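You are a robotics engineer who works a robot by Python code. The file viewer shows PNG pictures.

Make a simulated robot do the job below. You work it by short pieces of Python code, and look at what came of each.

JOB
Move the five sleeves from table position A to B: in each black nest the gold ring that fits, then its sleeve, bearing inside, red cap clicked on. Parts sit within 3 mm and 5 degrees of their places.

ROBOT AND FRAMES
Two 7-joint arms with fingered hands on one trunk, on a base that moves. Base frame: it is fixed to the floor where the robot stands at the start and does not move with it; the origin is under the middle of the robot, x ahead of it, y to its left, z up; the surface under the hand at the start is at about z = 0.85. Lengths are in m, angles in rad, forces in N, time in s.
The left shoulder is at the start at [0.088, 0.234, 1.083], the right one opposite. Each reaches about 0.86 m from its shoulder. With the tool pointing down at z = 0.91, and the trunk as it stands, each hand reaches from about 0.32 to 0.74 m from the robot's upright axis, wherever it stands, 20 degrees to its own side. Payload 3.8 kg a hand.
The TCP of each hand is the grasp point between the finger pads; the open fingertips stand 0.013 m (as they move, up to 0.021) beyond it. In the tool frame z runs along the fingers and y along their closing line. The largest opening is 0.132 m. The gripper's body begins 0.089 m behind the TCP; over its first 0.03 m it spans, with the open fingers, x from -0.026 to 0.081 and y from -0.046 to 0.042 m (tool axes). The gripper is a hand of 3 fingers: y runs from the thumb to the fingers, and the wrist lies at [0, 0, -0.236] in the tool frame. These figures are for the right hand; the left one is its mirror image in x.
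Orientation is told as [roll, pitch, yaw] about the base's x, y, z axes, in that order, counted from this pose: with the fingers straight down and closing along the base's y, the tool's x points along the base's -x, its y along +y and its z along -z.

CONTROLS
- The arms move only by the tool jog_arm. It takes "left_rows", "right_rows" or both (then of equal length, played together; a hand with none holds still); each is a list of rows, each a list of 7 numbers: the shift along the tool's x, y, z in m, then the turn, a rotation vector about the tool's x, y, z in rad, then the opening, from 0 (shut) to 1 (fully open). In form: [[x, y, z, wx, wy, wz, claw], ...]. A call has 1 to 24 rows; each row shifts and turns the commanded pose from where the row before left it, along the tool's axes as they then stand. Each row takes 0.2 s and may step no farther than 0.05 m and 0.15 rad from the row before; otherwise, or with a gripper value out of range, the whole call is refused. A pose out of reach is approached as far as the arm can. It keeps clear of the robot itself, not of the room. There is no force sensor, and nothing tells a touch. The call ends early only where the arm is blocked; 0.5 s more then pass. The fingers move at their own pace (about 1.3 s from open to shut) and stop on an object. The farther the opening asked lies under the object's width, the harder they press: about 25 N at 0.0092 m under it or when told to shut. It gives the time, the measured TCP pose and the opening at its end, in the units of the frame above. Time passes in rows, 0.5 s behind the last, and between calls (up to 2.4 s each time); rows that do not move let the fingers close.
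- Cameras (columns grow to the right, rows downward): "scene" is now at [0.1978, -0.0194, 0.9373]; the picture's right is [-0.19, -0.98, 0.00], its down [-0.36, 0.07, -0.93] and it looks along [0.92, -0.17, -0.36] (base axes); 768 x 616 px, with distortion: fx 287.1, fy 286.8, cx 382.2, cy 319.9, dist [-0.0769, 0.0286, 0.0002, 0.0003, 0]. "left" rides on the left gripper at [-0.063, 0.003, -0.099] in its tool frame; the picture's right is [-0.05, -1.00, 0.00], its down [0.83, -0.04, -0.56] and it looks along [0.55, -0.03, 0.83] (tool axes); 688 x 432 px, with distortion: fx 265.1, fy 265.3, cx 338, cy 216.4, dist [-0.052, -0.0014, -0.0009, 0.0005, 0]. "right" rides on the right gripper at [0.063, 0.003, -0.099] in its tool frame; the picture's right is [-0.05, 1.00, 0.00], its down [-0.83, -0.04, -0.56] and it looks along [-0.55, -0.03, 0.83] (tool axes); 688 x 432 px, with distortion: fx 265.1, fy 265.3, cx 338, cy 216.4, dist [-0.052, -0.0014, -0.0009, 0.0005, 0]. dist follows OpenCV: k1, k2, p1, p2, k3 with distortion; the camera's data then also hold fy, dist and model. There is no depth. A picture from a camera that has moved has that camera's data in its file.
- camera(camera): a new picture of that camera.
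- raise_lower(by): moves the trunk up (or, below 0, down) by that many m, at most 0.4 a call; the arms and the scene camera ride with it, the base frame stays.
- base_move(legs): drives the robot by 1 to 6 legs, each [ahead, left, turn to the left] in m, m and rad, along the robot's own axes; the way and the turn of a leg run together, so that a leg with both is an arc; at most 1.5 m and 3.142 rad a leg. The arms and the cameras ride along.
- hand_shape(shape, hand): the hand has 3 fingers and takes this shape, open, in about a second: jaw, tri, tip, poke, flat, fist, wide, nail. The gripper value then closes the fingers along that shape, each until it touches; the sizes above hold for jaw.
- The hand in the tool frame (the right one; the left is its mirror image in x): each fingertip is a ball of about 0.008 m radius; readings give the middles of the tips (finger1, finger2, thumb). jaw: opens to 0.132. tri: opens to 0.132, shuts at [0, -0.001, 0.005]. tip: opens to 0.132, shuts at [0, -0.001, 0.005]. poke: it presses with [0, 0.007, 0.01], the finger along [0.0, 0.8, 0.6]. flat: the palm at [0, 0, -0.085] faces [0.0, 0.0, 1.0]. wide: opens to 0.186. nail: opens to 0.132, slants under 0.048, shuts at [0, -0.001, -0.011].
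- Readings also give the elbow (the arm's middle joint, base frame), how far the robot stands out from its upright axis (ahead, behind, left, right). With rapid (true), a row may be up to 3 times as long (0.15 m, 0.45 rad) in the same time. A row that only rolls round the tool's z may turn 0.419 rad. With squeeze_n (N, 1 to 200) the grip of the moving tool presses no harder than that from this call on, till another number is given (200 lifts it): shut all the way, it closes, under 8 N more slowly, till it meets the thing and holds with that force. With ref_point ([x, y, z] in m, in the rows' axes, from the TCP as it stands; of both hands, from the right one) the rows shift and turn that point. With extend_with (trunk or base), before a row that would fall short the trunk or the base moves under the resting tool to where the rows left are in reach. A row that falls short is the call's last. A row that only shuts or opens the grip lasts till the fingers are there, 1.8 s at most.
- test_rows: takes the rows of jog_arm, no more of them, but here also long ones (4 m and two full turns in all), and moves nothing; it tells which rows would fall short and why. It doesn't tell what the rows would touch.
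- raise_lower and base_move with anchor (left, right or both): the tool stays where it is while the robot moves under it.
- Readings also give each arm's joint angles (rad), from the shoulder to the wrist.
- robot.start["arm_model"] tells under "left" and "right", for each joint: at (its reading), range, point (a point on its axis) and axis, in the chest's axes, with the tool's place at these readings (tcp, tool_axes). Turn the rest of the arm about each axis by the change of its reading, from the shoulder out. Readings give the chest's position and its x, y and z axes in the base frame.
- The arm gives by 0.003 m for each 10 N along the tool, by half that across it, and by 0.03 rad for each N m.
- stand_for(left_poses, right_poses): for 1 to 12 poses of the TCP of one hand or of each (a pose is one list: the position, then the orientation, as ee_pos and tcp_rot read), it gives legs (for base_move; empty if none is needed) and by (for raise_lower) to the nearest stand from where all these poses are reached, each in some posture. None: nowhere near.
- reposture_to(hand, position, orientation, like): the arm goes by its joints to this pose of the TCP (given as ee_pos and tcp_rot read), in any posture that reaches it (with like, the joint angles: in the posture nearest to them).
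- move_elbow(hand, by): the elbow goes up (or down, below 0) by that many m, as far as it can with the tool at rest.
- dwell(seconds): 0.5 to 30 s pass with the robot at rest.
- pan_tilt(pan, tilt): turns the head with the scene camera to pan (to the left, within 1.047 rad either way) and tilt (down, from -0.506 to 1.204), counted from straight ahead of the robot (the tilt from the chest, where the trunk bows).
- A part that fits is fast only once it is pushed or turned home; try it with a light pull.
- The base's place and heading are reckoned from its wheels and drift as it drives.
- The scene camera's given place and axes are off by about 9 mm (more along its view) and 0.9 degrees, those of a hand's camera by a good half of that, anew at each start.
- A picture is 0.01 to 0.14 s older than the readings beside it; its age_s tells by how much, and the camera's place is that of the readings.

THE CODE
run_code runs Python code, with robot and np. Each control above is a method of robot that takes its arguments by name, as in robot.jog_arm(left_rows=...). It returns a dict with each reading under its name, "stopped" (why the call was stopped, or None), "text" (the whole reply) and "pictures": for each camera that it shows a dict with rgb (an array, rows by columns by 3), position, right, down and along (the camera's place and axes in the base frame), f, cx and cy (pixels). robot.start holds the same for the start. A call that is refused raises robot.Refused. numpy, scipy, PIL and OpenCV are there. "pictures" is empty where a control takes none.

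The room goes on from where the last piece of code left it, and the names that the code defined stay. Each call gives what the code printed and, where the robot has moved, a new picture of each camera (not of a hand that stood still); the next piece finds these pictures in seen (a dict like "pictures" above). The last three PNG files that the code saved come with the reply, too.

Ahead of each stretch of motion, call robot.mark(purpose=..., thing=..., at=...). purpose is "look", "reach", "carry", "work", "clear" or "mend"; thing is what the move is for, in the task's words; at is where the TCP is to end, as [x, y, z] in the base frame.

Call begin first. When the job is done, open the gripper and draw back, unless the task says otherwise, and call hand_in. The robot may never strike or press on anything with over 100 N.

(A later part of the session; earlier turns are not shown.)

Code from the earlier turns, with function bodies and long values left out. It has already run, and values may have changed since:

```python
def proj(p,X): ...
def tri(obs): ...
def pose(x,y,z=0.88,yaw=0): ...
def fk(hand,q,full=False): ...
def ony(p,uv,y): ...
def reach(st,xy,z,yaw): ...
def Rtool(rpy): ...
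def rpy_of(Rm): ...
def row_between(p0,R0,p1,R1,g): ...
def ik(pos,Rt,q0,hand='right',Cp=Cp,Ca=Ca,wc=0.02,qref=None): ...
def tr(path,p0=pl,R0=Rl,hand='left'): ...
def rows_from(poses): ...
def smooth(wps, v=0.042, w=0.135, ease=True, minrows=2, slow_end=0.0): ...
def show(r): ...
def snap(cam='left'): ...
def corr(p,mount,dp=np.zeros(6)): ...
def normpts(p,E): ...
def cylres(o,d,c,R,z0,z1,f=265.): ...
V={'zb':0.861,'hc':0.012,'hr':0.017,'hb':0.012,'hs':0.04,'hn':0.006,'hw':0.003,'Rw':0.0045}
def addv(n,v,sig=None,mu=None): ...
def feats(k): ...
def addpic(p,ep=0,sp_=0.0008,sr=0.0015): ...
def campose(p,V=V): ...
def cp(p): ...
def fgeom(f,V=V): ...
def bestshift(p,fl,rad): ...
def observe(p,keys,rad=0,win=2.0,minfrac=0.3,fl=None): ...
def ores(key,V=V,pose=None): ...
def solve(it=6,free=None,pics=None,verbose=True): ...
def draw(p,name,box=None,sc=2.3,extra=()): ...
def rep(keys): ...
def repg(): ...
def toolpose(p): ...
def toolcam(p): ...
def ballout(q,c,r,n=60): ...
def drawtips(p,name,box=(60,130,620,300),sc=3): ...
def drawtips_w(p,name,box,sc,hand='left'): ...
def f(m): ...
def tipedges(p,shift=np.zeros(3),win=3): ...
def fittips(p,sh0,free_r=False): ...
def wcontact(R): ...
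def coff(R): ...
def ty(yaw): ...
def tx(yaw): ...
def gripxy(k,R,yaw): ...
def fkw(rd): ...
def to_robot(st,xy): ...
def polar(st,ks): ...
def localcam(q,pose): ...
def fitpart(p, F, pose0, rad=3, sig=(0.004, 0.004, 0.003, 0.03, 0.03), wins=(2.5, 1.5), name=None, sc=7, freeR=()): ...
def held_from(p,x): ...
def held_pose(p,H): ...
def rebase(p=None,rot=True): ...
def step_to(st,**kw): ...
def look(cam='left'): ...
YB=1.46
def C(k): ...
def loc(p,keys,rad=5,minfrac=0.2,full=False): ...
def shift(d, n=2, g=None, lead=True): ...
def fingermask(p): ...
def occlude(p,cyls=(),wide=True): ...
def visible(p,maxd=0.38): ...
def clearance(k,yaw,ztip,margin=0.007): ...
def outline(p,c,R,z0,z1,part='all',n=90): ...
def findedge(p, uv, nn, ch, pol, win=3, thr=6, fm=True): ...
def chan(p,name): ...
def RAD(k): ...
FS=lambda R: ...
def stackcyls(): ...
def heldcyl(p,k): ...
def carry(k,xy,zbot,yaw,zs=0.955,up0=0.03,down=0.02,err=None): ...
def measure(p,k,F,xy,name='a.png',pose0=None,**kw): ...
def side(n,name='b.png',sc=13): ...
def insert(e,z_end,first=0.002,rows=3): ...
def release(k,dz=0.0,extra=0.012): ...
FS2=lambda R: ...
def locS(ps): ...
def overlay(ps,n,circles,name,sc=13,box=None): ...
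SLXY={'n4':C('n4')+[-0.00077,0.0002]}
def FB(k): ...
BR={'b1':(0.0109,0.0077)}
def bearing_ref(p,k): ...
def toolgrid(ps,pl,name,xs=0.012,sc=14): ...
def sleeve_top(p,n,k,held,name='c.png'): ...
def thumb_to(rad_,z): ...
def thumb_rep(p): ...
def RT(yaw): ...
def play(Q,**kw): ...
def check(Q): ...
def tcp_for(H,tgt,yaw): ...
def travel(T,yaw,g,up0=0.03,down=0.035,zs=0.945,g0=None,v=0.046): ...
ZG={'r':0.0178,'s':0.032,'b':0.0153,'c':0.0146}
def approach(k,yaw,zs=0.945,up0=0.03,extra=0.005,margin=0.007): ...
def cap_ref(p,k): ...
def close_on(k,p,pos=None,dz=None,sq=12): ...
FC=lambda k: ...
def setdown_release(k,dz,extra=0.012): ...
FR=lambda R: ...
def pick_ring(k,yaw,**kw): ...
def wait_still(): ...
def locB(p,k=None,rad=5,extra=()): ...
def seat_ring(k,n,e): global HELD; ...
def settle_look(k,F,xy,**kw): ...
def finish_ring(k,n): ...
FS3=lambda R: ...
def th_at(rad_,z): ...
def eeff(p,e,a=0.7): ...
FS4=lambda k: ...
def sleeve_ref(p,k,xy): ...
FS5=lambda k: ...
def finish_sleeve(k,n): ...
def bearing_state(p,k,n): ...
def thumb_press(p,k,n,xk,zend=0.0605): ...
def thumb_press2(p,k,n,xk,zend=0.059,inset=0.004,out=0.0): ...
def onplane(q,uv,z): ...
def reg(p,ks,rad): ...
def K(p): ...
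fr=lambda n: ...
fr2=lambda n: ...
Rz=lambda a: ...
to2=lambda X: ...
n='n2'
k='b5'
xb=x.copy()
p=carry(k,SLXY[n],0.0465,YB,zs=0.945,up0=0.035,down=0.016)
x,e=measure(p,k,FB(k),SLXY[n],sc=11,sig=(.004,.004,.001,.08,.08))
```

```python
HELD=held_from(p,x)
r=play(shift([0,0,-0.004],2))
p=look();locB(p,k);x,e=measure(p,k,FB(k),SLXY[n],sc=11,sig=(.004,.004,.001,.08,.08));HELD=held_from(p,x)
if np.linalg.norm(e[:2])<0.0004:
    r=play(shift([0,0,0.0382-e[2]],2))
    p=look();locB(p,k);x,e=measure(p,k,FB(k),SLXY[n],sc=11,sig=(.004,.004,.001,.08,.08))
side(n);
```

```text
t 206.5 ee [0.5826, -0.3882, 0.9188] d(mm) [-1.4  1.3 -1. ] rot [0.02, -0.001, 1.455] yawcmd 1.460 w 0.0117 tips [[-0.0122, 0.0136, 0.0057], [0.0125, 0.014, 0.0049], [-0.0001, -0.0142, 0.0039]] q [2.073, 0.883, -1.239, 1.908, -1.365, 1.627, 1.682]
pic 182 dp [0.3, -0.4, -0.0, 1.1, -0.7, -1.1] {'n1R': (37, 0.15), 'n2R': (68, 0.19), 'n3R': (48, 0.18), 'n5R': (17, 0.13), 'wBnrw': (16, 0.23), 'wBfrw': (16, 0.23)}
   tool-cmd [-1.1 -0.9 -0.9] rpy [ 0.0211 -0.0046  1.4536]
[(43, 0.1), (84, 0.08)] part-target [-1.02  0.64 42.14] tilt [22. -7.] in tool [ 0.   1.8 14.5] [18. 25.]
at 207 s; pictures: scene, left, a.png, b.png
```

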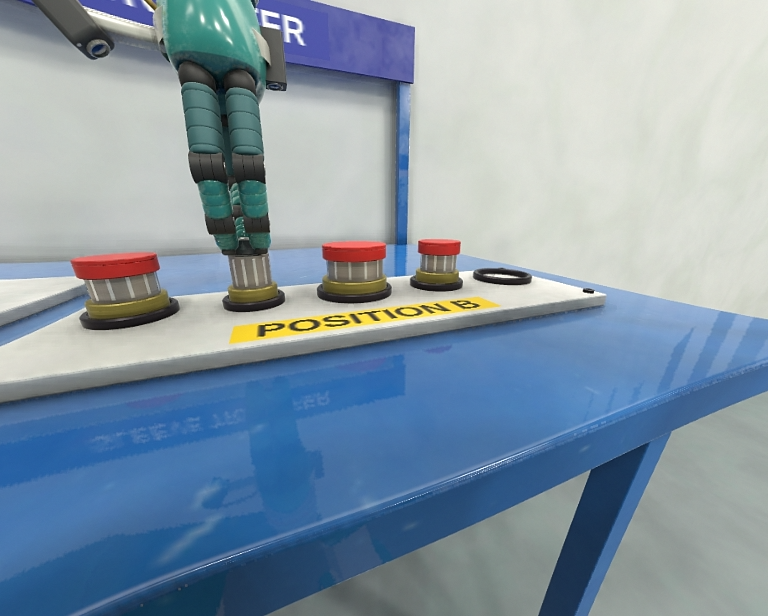

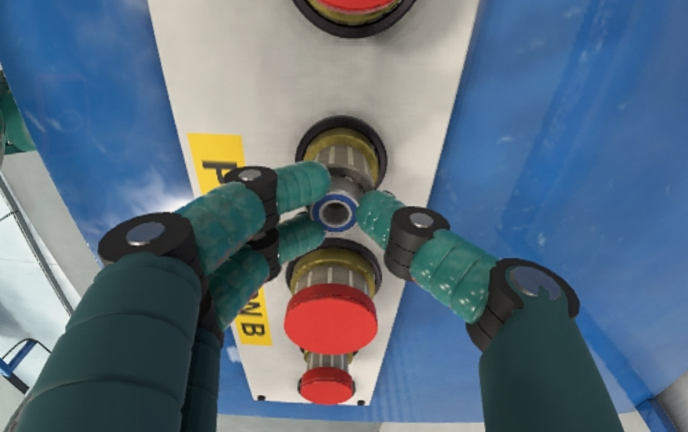

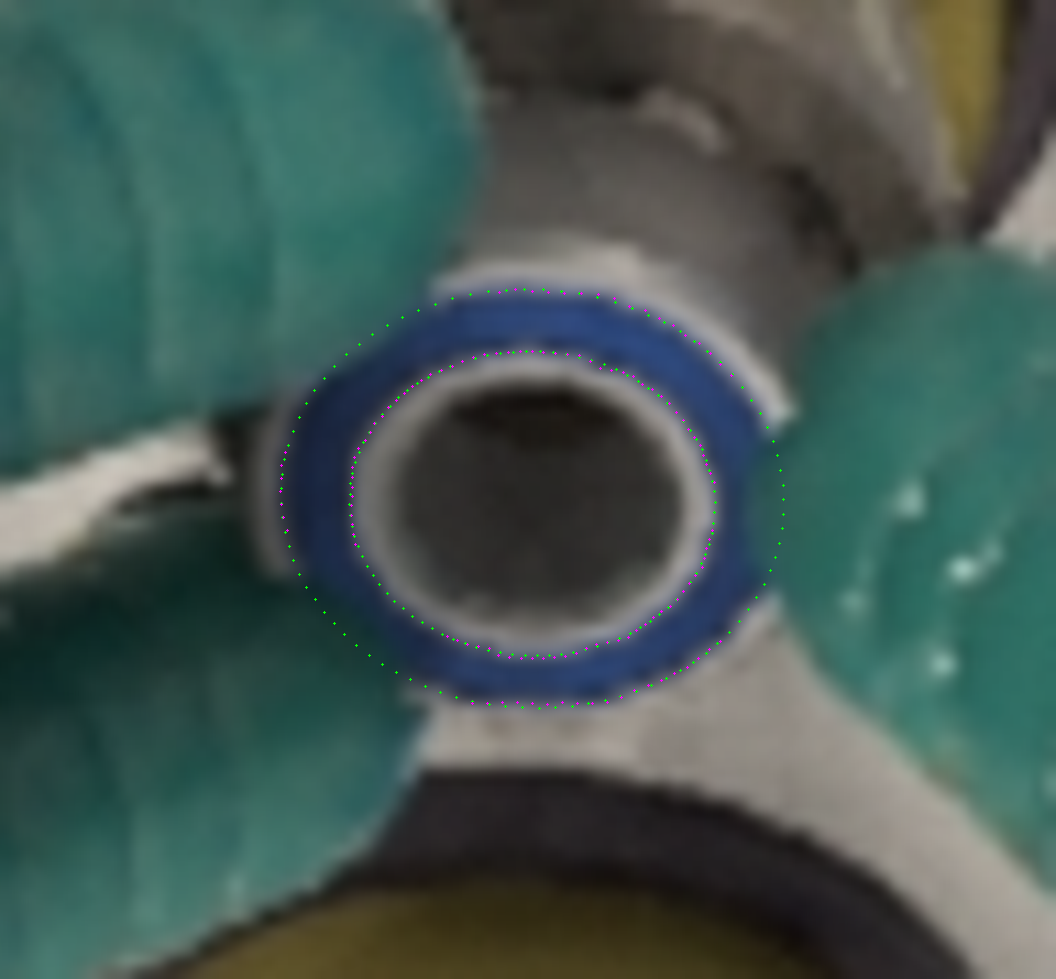

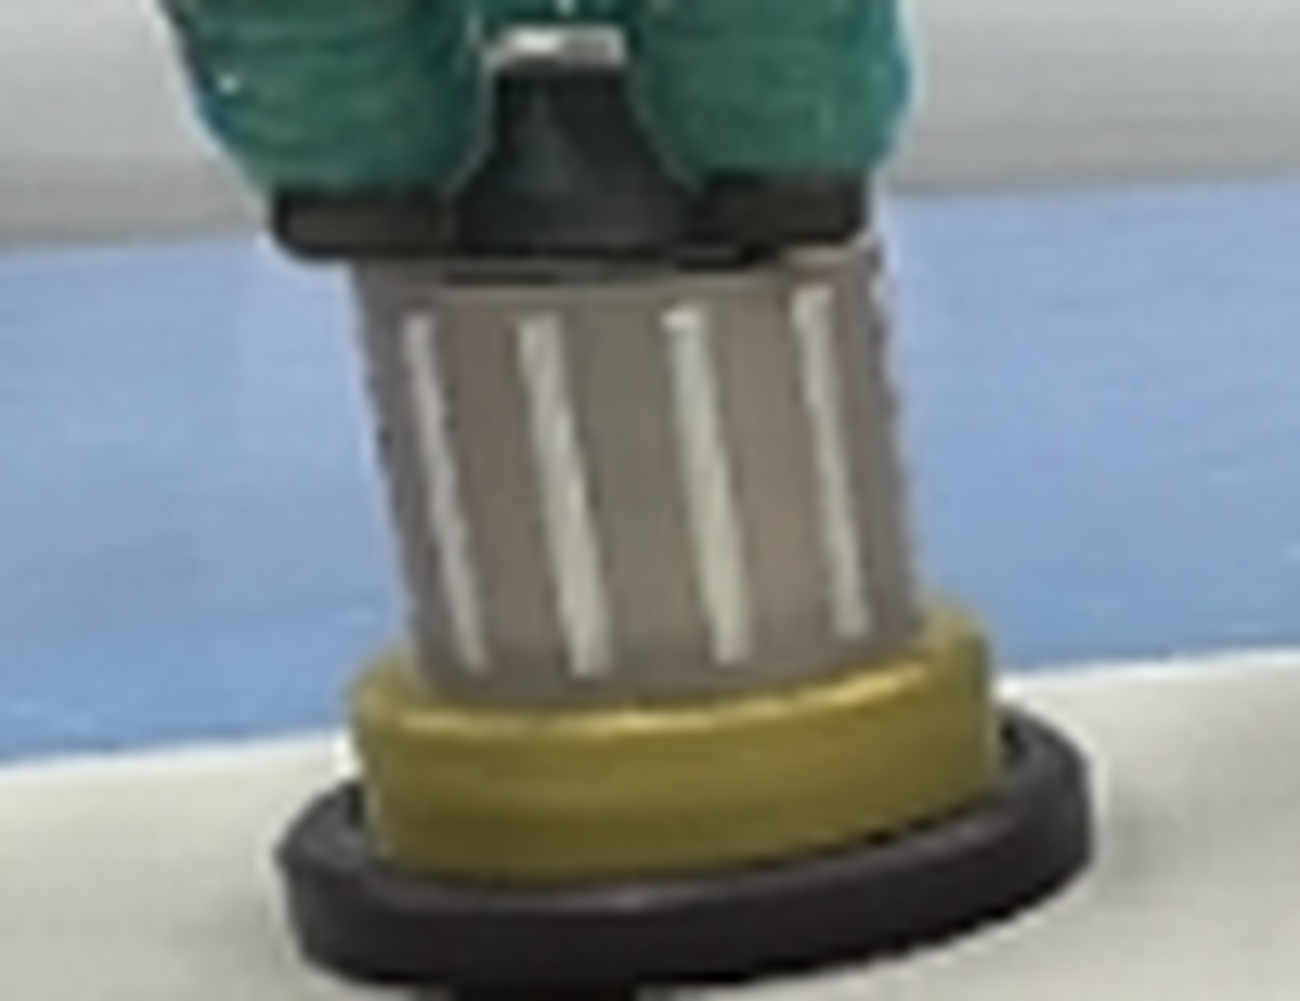

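```python
r=play(shift([0.00085,-0.00055,0.0],1))
p=look();locB(p,k);x,e=measure(p,k,FB(k),SLXY[n],sc=11,sig=(.004,.004,.001,.08,.08));HELD=held_from(p,x)
if np.linalg.norm(e[:2])<0.00045:
    r=play(shift([-e[0]*0.5,-e[1]*0.5,0.0382-e[2]],3))
    p=look();locB(p,k);x,e=measure(p,k,FB(k),SLXY[n],sc=11,sig=(.004,.004,.001,.08,.08))
side(n);
```

```text
t 206.9 ee [0.5843, -0.3897, 0.9187] d(mm) [-0.6  0.4 -1.1] rot [0.02, -0.001, 1.455] yawcmd 1.460 w 0.0117 tips [[-0.0122, 0.0136, 0.0057], [0.0125, 0.014, 0.0049], [-0.0001, -0.0142, 0.0039]] q [2.072, 0.881, -1.239, 1.904, -1.367, 1.625, 1.681]
pic 184 dp [0.9, -0.7, 1.3, -0.1, -0.2, 0.6] {'n1R': (37, 0.11), 'n2R': (64, 0.13), 'n3R': (45, 0.23), 'n5R': (17, 0.15), 'wBnrw': (16, 0.22), 'wBfrw': (16, 0.23)}
   tool-cmd [-1.  -0.8 -0.9] rpy [ 0.0204 -0.0043  1.455 ]
[(43, 0.11), (85, 0.09)] part-target [-0.01  0.18 42.02] tilt [20. -9.] in tool [ 0.1  1.7 14.5] [17. 27.]
t 207.7 ee [0.5841, -0.3913, 0.918] d(mm) [-0.8 -1.1  2. ] rot [0.021, 0.0, 1.457] yawcmd 1.460 w 0.0119 tips [[-0.0122, 0.0136, 0.0057], [0.0125, 0.014, 0.0049], [-0.0001, -0.0142, 0.0039]] q [2.07, 0.88, -1.239, 1.904, -1.368, 1.623, 1.681]
pic 185 dp [1.3, -0.2, -0.1, 1.6, -0.6, -0.7] {'n1R': (35, 0.1), 'n2R': (66, 0.18), 'n3R': (45, 0.21), 'n5R': (25, 0.15), 'wBnrw': (16, 0.16), 'wBfrw': (15, 0.26)}
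   tool-cmd [-1.6 -1.3  1.9] rpy [ 0.0203 -0.0031  1.4546]
[(46, 0.09), (81, 0.09)] part-target [-0.55 -0.64 41.26] tilt [4. 2.] in tool [ 0.2  1.7 14.3] [ 0. 18.]
at 208 s; pictures: scene, a.png, b.png
```

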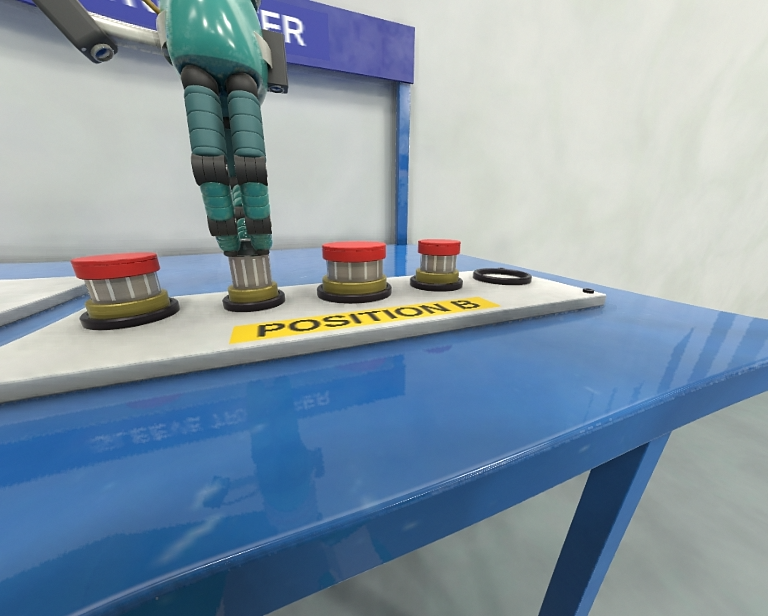

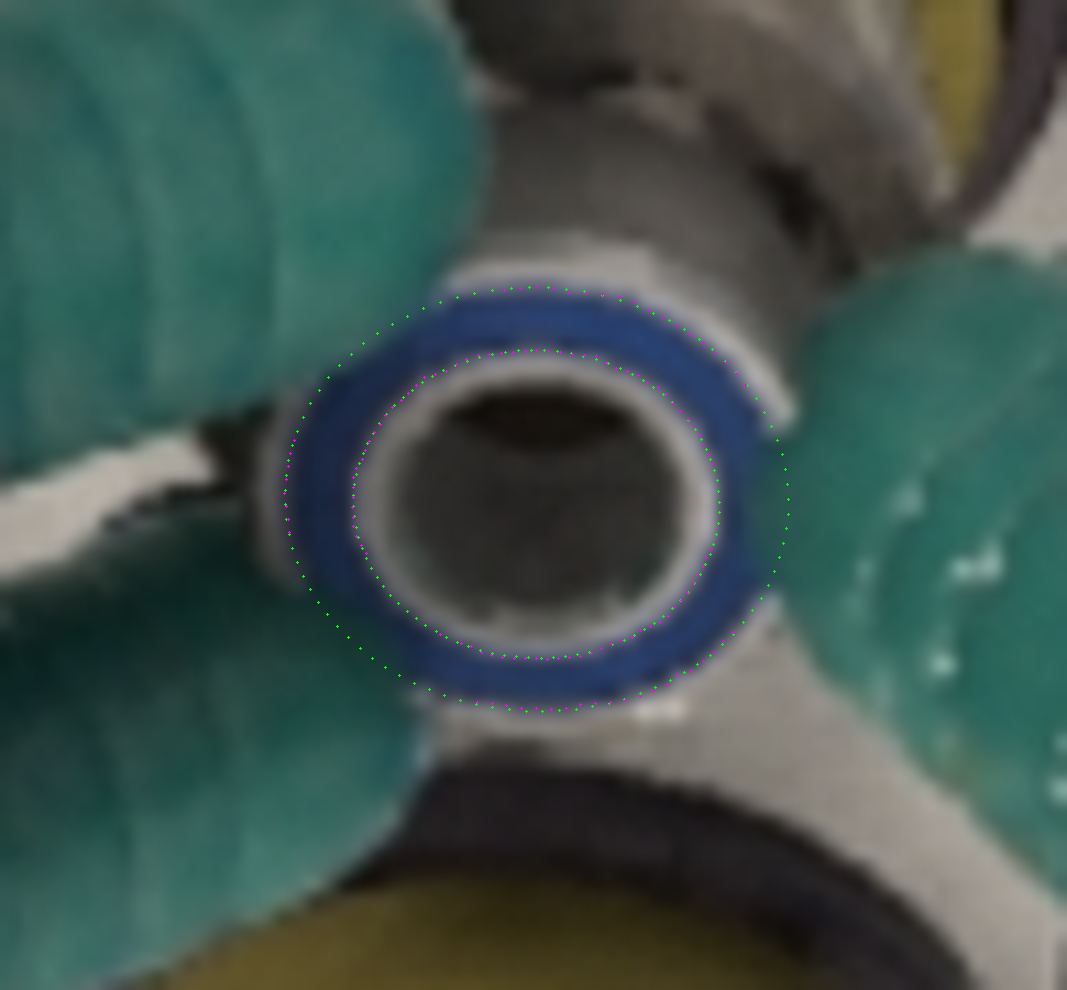

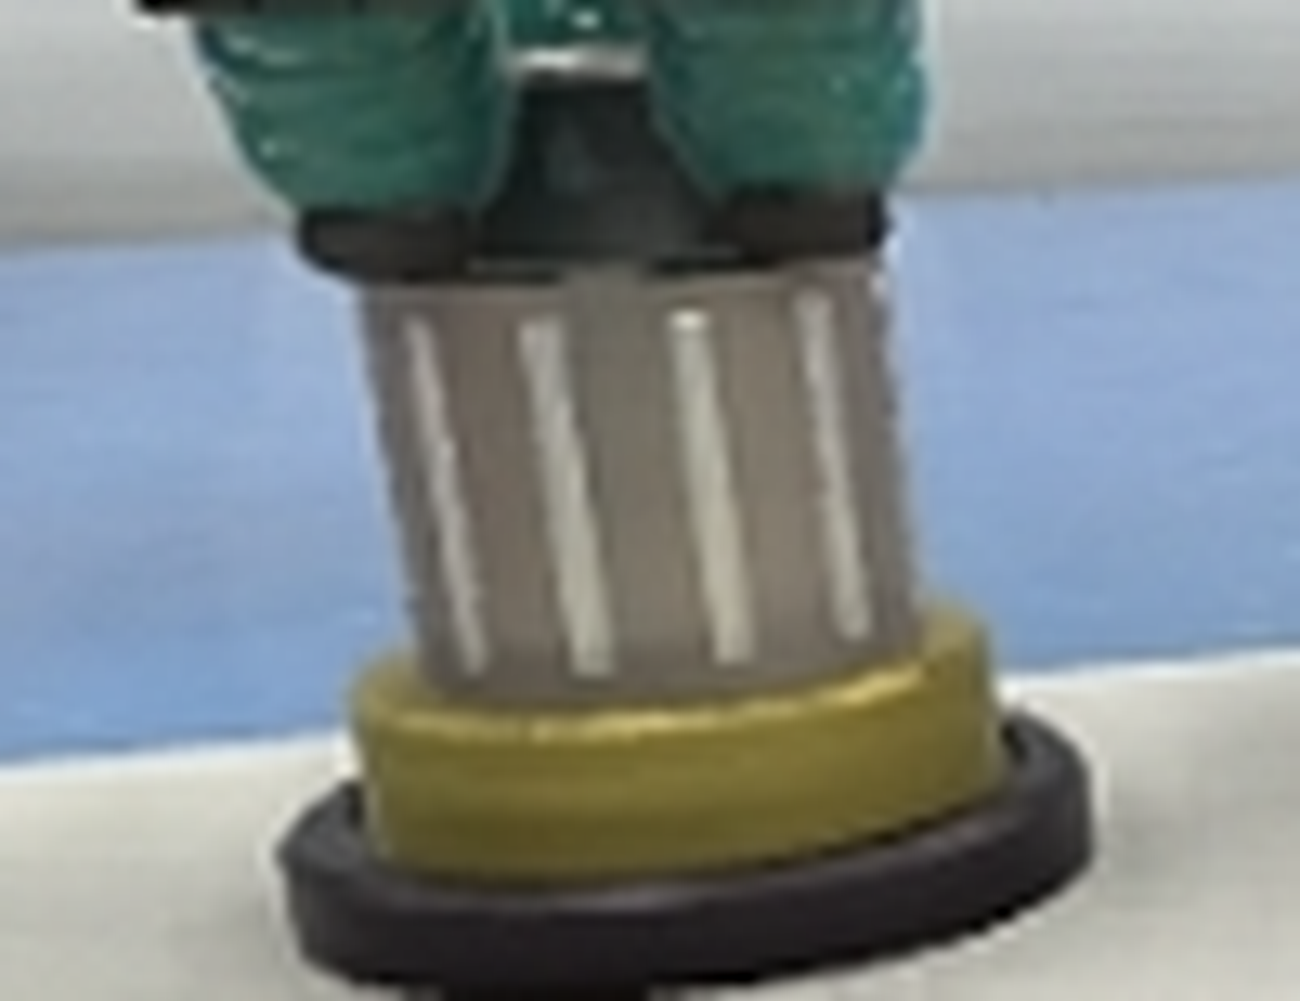

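```python
r=play(shift([0.0002,0.0003,0.0020],2))
p=look();locB(p,k);x,e=measure(p,k,FB(k),SLXY[n],sc=11,sig=(.004,.004,.001,.08,.08))
R_=RAD('s4');xs,info=fitpart(p,[(R_+0.0002,0.0100,0.034,'gold',-1,'near')],[*SLXY[n],V['zb']+0.0062,0,0],sig=(.004,.004,.00001,.0001,.0001),rad=1,wins=(3,2,1.5),name='c.png',sc=10);print('sleeve',((xs[:2]-SLXY[n])*1e3).round(2),info)
side(n);
```

```text
t 208.3 ee [0.5848, -0.3913, 0.9187] d(mm) [-0.3 -1.4  0.7] rot [0.021, -0.002, 1.457] yawcmd 1.460 w 0.012 tips [[-0.0122, 0.0136, 0.0057], [0.0125, 0.014, 0.0049], [-0.0001, -0.0142, 0.0039]] q [2.072, 0.878, -1.239, 1.899, -1.367, 1.625, 1.677]
pic 187 dp [0.7, -0.6, 0.5, -0.9, -0.4, 1.2] {'n1R': (35, 0.16), 'n2R': (67, 0.21), 'n3R': (43, 0.18), 'n5R': (16, 0.14), 'wBnrw': (16, 0.25), 'wBfrw': (16, 0.32)}
   tool-cmd [-0.8 -2.1  0.1] rpy [ 0.0222 -0.0036  1.4551]
[(44, 0.13), (82, 0.06)] part-target [ 0.24 -0.87 41.64] tilt [14. 11.] in tool [-0.   1.8 14.1] [10. 10.]
sleeve [ 0.15 -0.39] [(30, 0.51)]
at 208 s; pictures: scene, a.png, c.png, b.png
```

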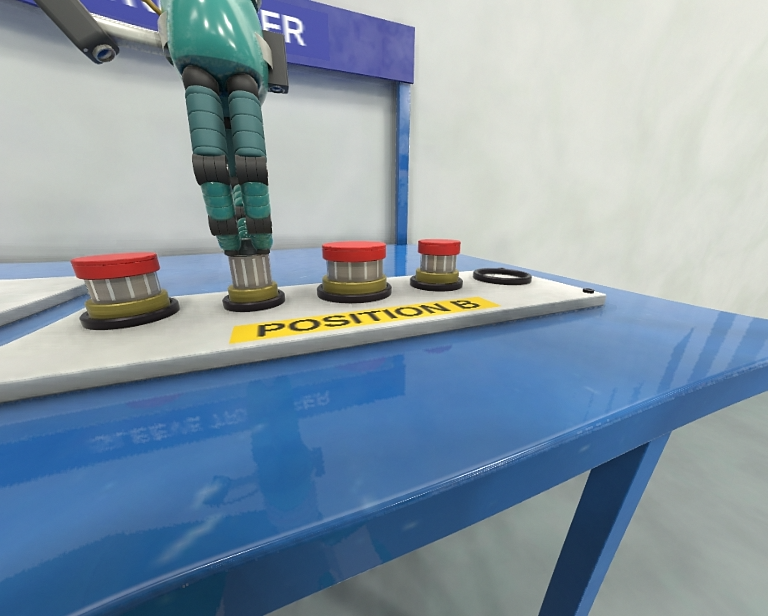

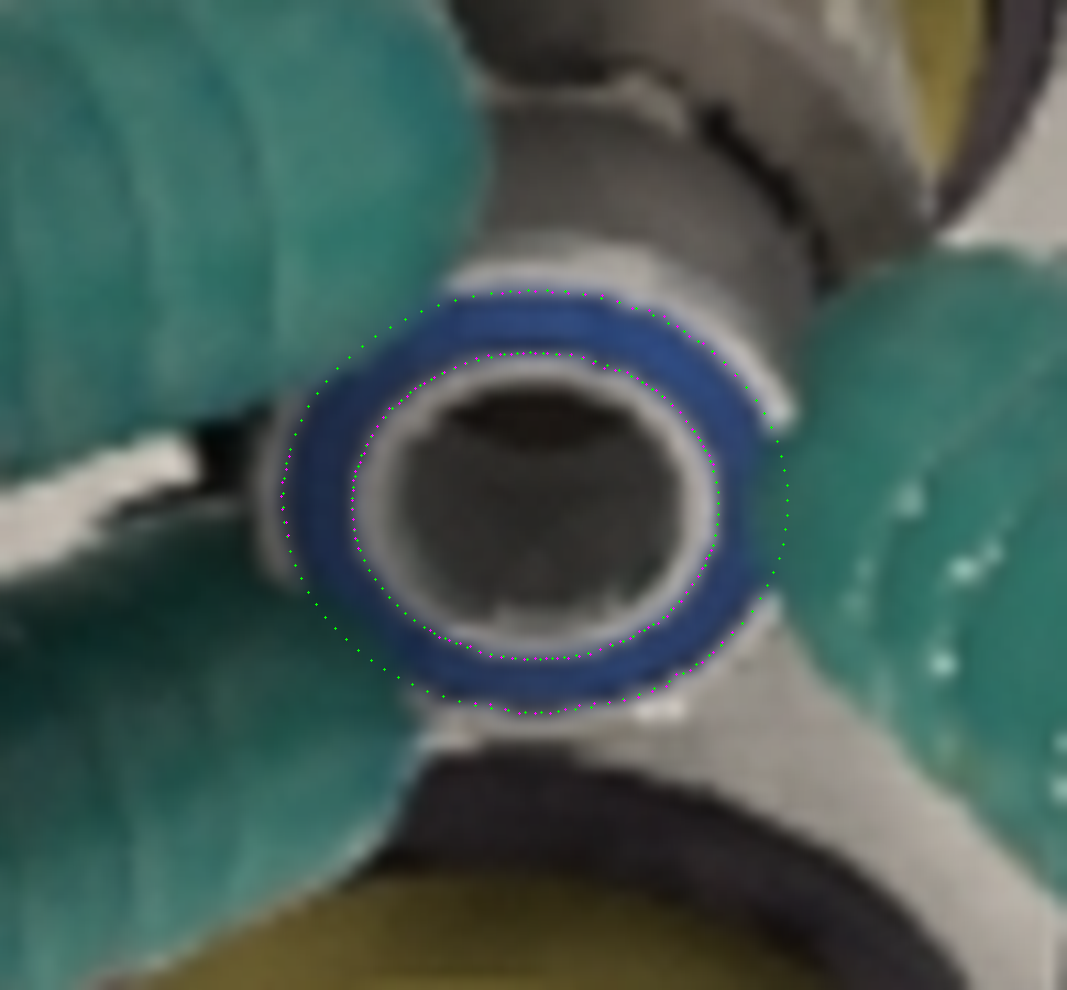

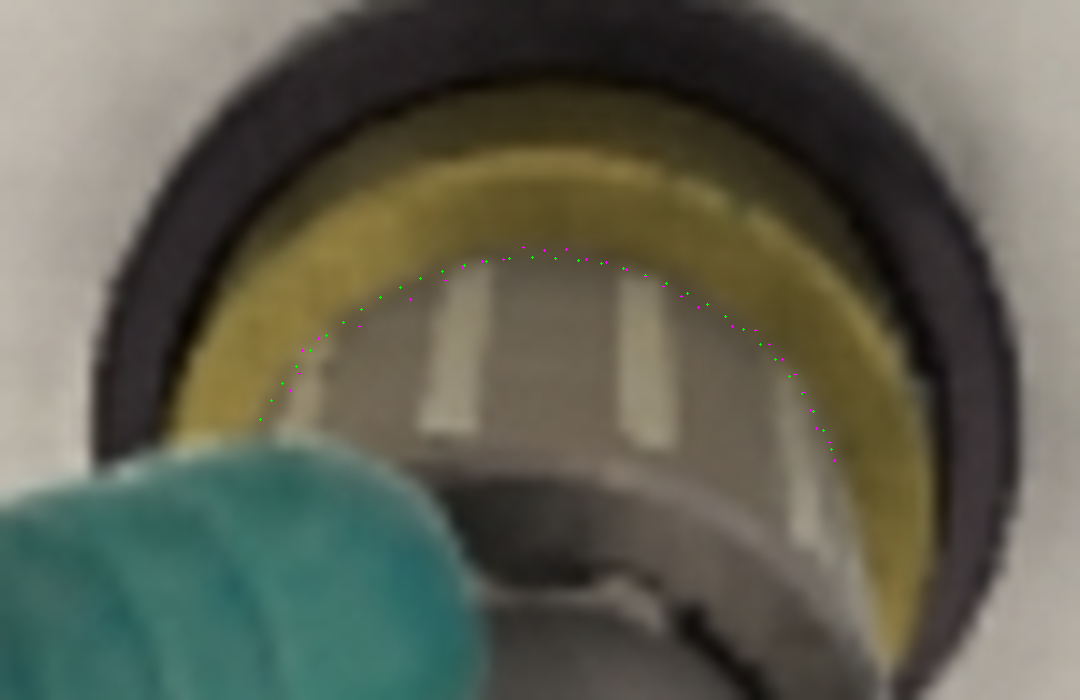

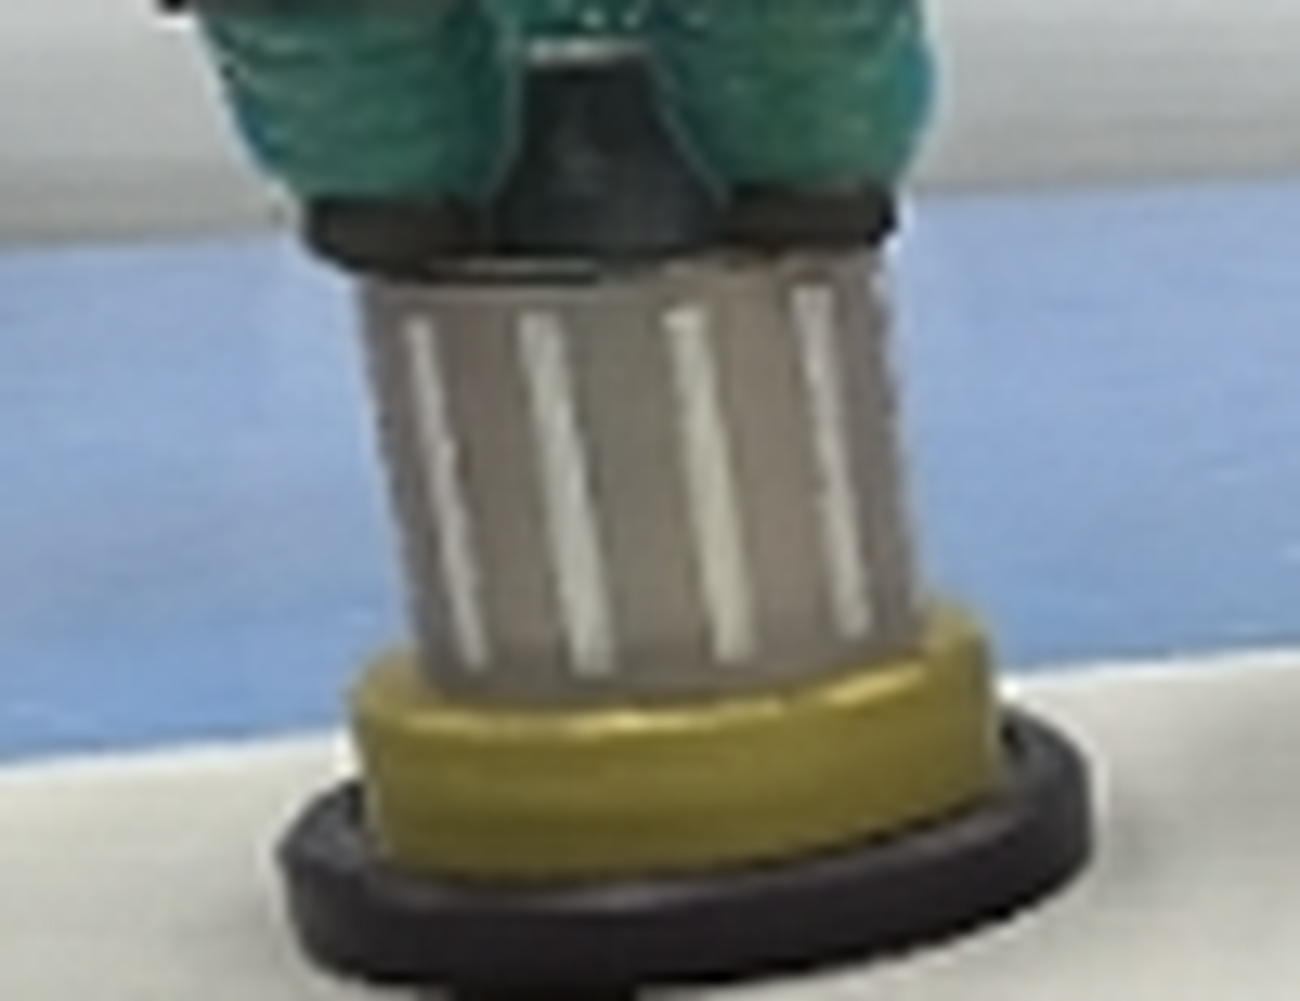

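```python
r=play(shift([-0.0001,0.0006,0.0002],1))
p=look();locB(p,k);x,e=measure(p,k,FB(k),SLXY[n],sc=11,sig=(.004,.004,.001,.08,.08));side(n);
```

```text
t 208.8 ee [0.5859, -0.3911, 0.9183] d(mm) [ 0.9 -1.8  0.1] rot [0.021, -0.002, 1.456] yawcmd 1.460 w 0.0119 tips [[-0.0122, 0.0136, 0.0057], [0.0125, 0.014, 0.0049], [-0.0001, -0.0142, 0.0039]] q [2.072, 0.881, -1.239, 1.901, -1.368, 1.625, 1.677]
pic 189 dp [0.1, -0.7, 0.2, 0.9, -0.2, -0.9] {'n1R': (35, 0.11), 'n2R': (68, 0.19), 'n3R': (47, 0.17), 'n5R': (22, 0.09), 'wBnrw': (16, 0.31), 'wBfrw': (16, 0.32)}
   tool-cmd [-0.2 -1.9 -0.1] rpy [ 0.0207 -0.0034  1.4546]
[(44, 0.14), (82, 0.07)] part-target [ 0.87 -0.06 41.72] tilt [17.  7.] in tool [-0.1  1.8 14.1] [13. 11.]
at 209 s; pictures: scene, a.png, b.png
```

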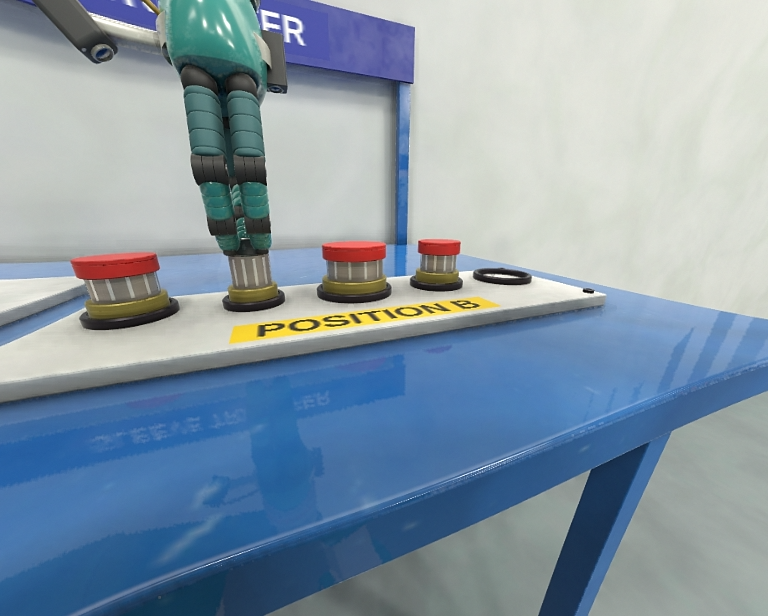

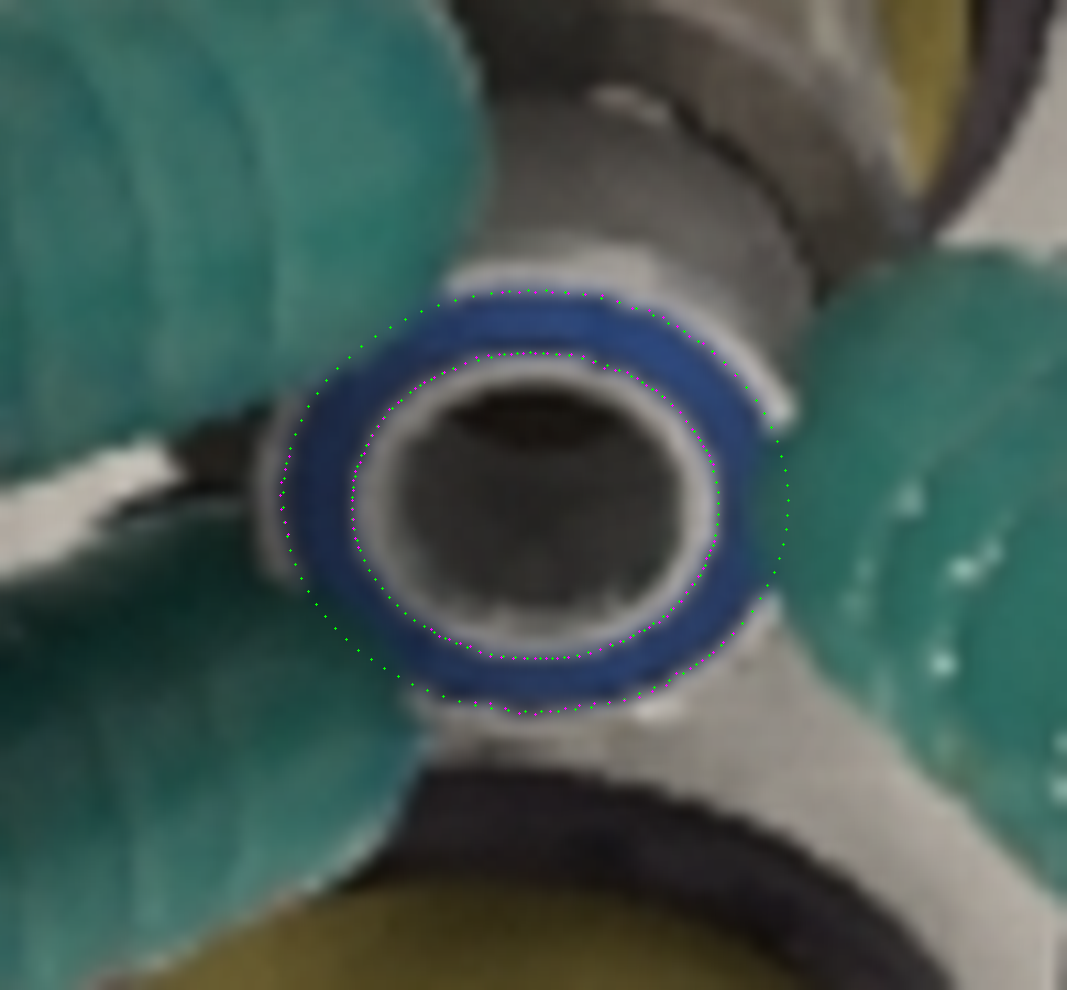

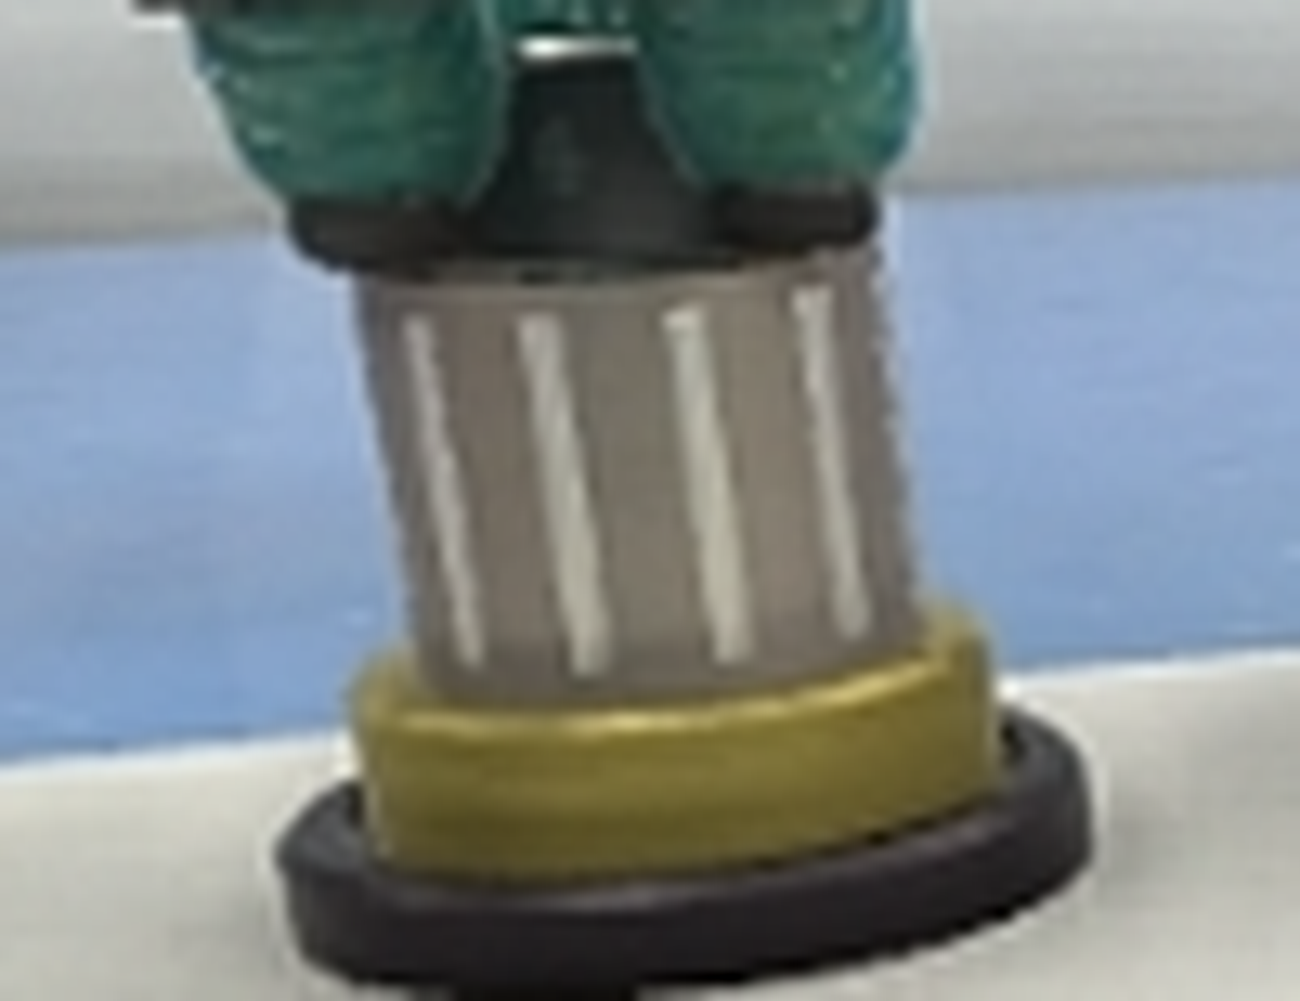

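```python
r=play(shift([-0.00045,-0.0002,-0.0009],2))
p=look();locB(p,k);x,e=measure(p,k,FB(k),SLXY[n],sc=11,sig=(.004,.004,.001,.08,.08));side(n);
```

```text
t 209.3 ee [0.584, -0.3899, 0.9164] d(mm) [-0.5 -0.4 -0.9] rot [0.021, -0.002, 1.456] yawcmd 1.460 w 0.012 tips [[-0.0122, 0.0136, 0.0057], [0.0125, 0.014, 0.0049], [-0.0001, -0.0142, 0.0039]] q [2.07, 0.881, -1.239, 1.904, -1.368, 1.625, 1.679]
pic 191 dp [0.5, -0.5, 0.9, 0.3, -0.4, -2.0] {'n1R': (37, 0.09), 'n2R': (65, 0.25), 'n3R': (47, 0.17), 'n5R': (22, 0.12), 'wBnrw': (16, 0.21), 'wBfrw': (16, 0.19)}
   tool-cmd [-0.5 -1.3  0.7] rpy [ 0.0207 -0.0034  1.4545]
[(46, 0.1), (90, 0.1)] part-target [ 0.02 -0.04 41.33] tilt [ 0. 14.] in tool [ 0.3  1.8 14.4] [-5.  7.]
at 209 s; pictures: scene, a.png, b.png
```

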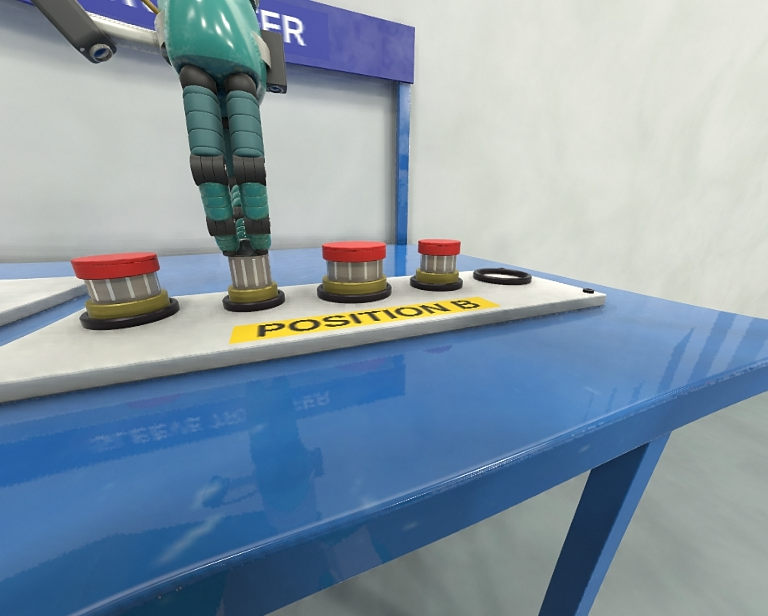

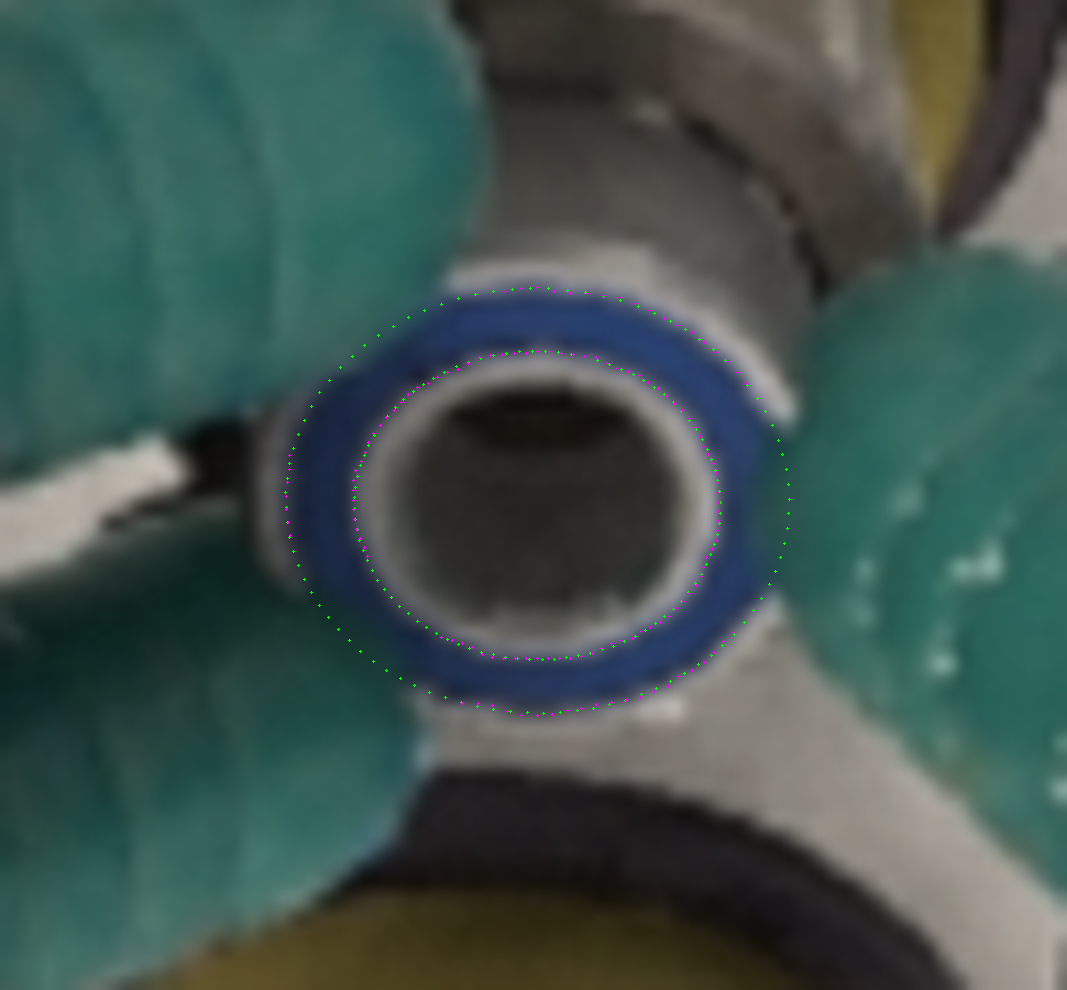

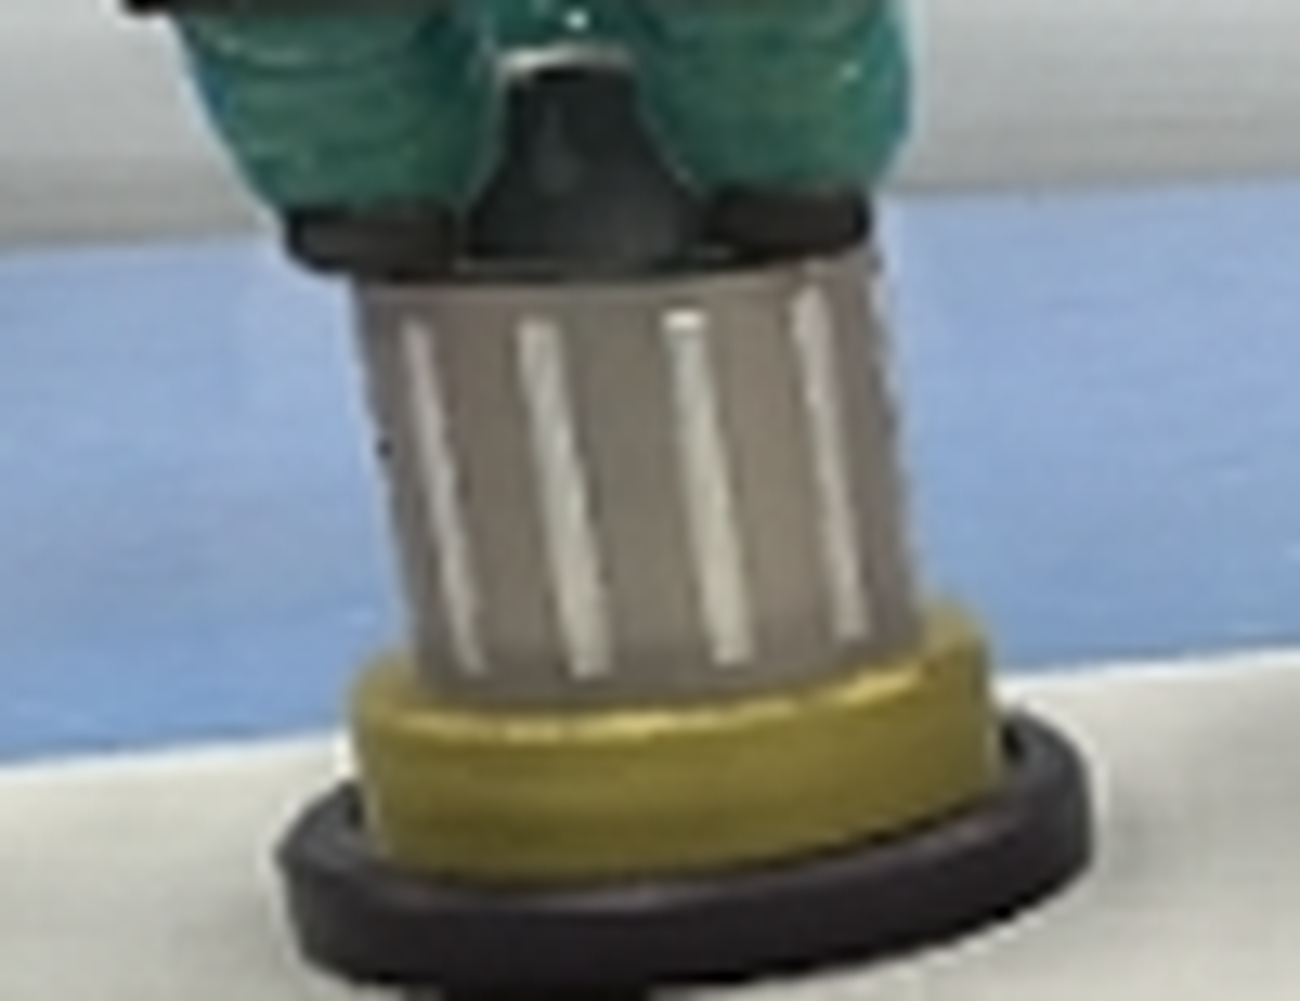

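```python
p=release(k,extra=0.008);p=look();locB(p);xk=bearing_state(p,k,n);side(n);
```

```text
t 210.6 ee [0.5832, -0.3892, 0.9164] d(mm) [-1.3  0.3 -0.9] rot [0.022, -0.003, 1.455] yawcmd 1.460 w 0.0282 tips [[-0.0129, 0.0231, 0.0061], [0.0123, 0.0234, 0.0059], [-0.0001, -0.0232, 0.0041]] q [2.068, 0.881, -1.241, 1.906, -1.37, 1.623, 1.681]
pic 194 dp [0.2, -1.2, -0.3, 0.8, -0.3, -0.8] {'n1R': (37, 0.09), 'n2R': (65, 0.18), 'n3R': (72, 0.15), 'n5R': (19, 0.09), 'wBnrw': (16, 0.15), 'wBfrw': (16, 0.18)}
   tool-cmd [-0.7 -1.1 -0.3] rpy [ 0.0211 -0.0041  1.4543]
bearing [ 0.26  0.39 28.32] [ 0.014 -0.002] [(100, 0.12), (100, 0.11)]
at 211 s; pictures: scene, left, a.png, b.png
```

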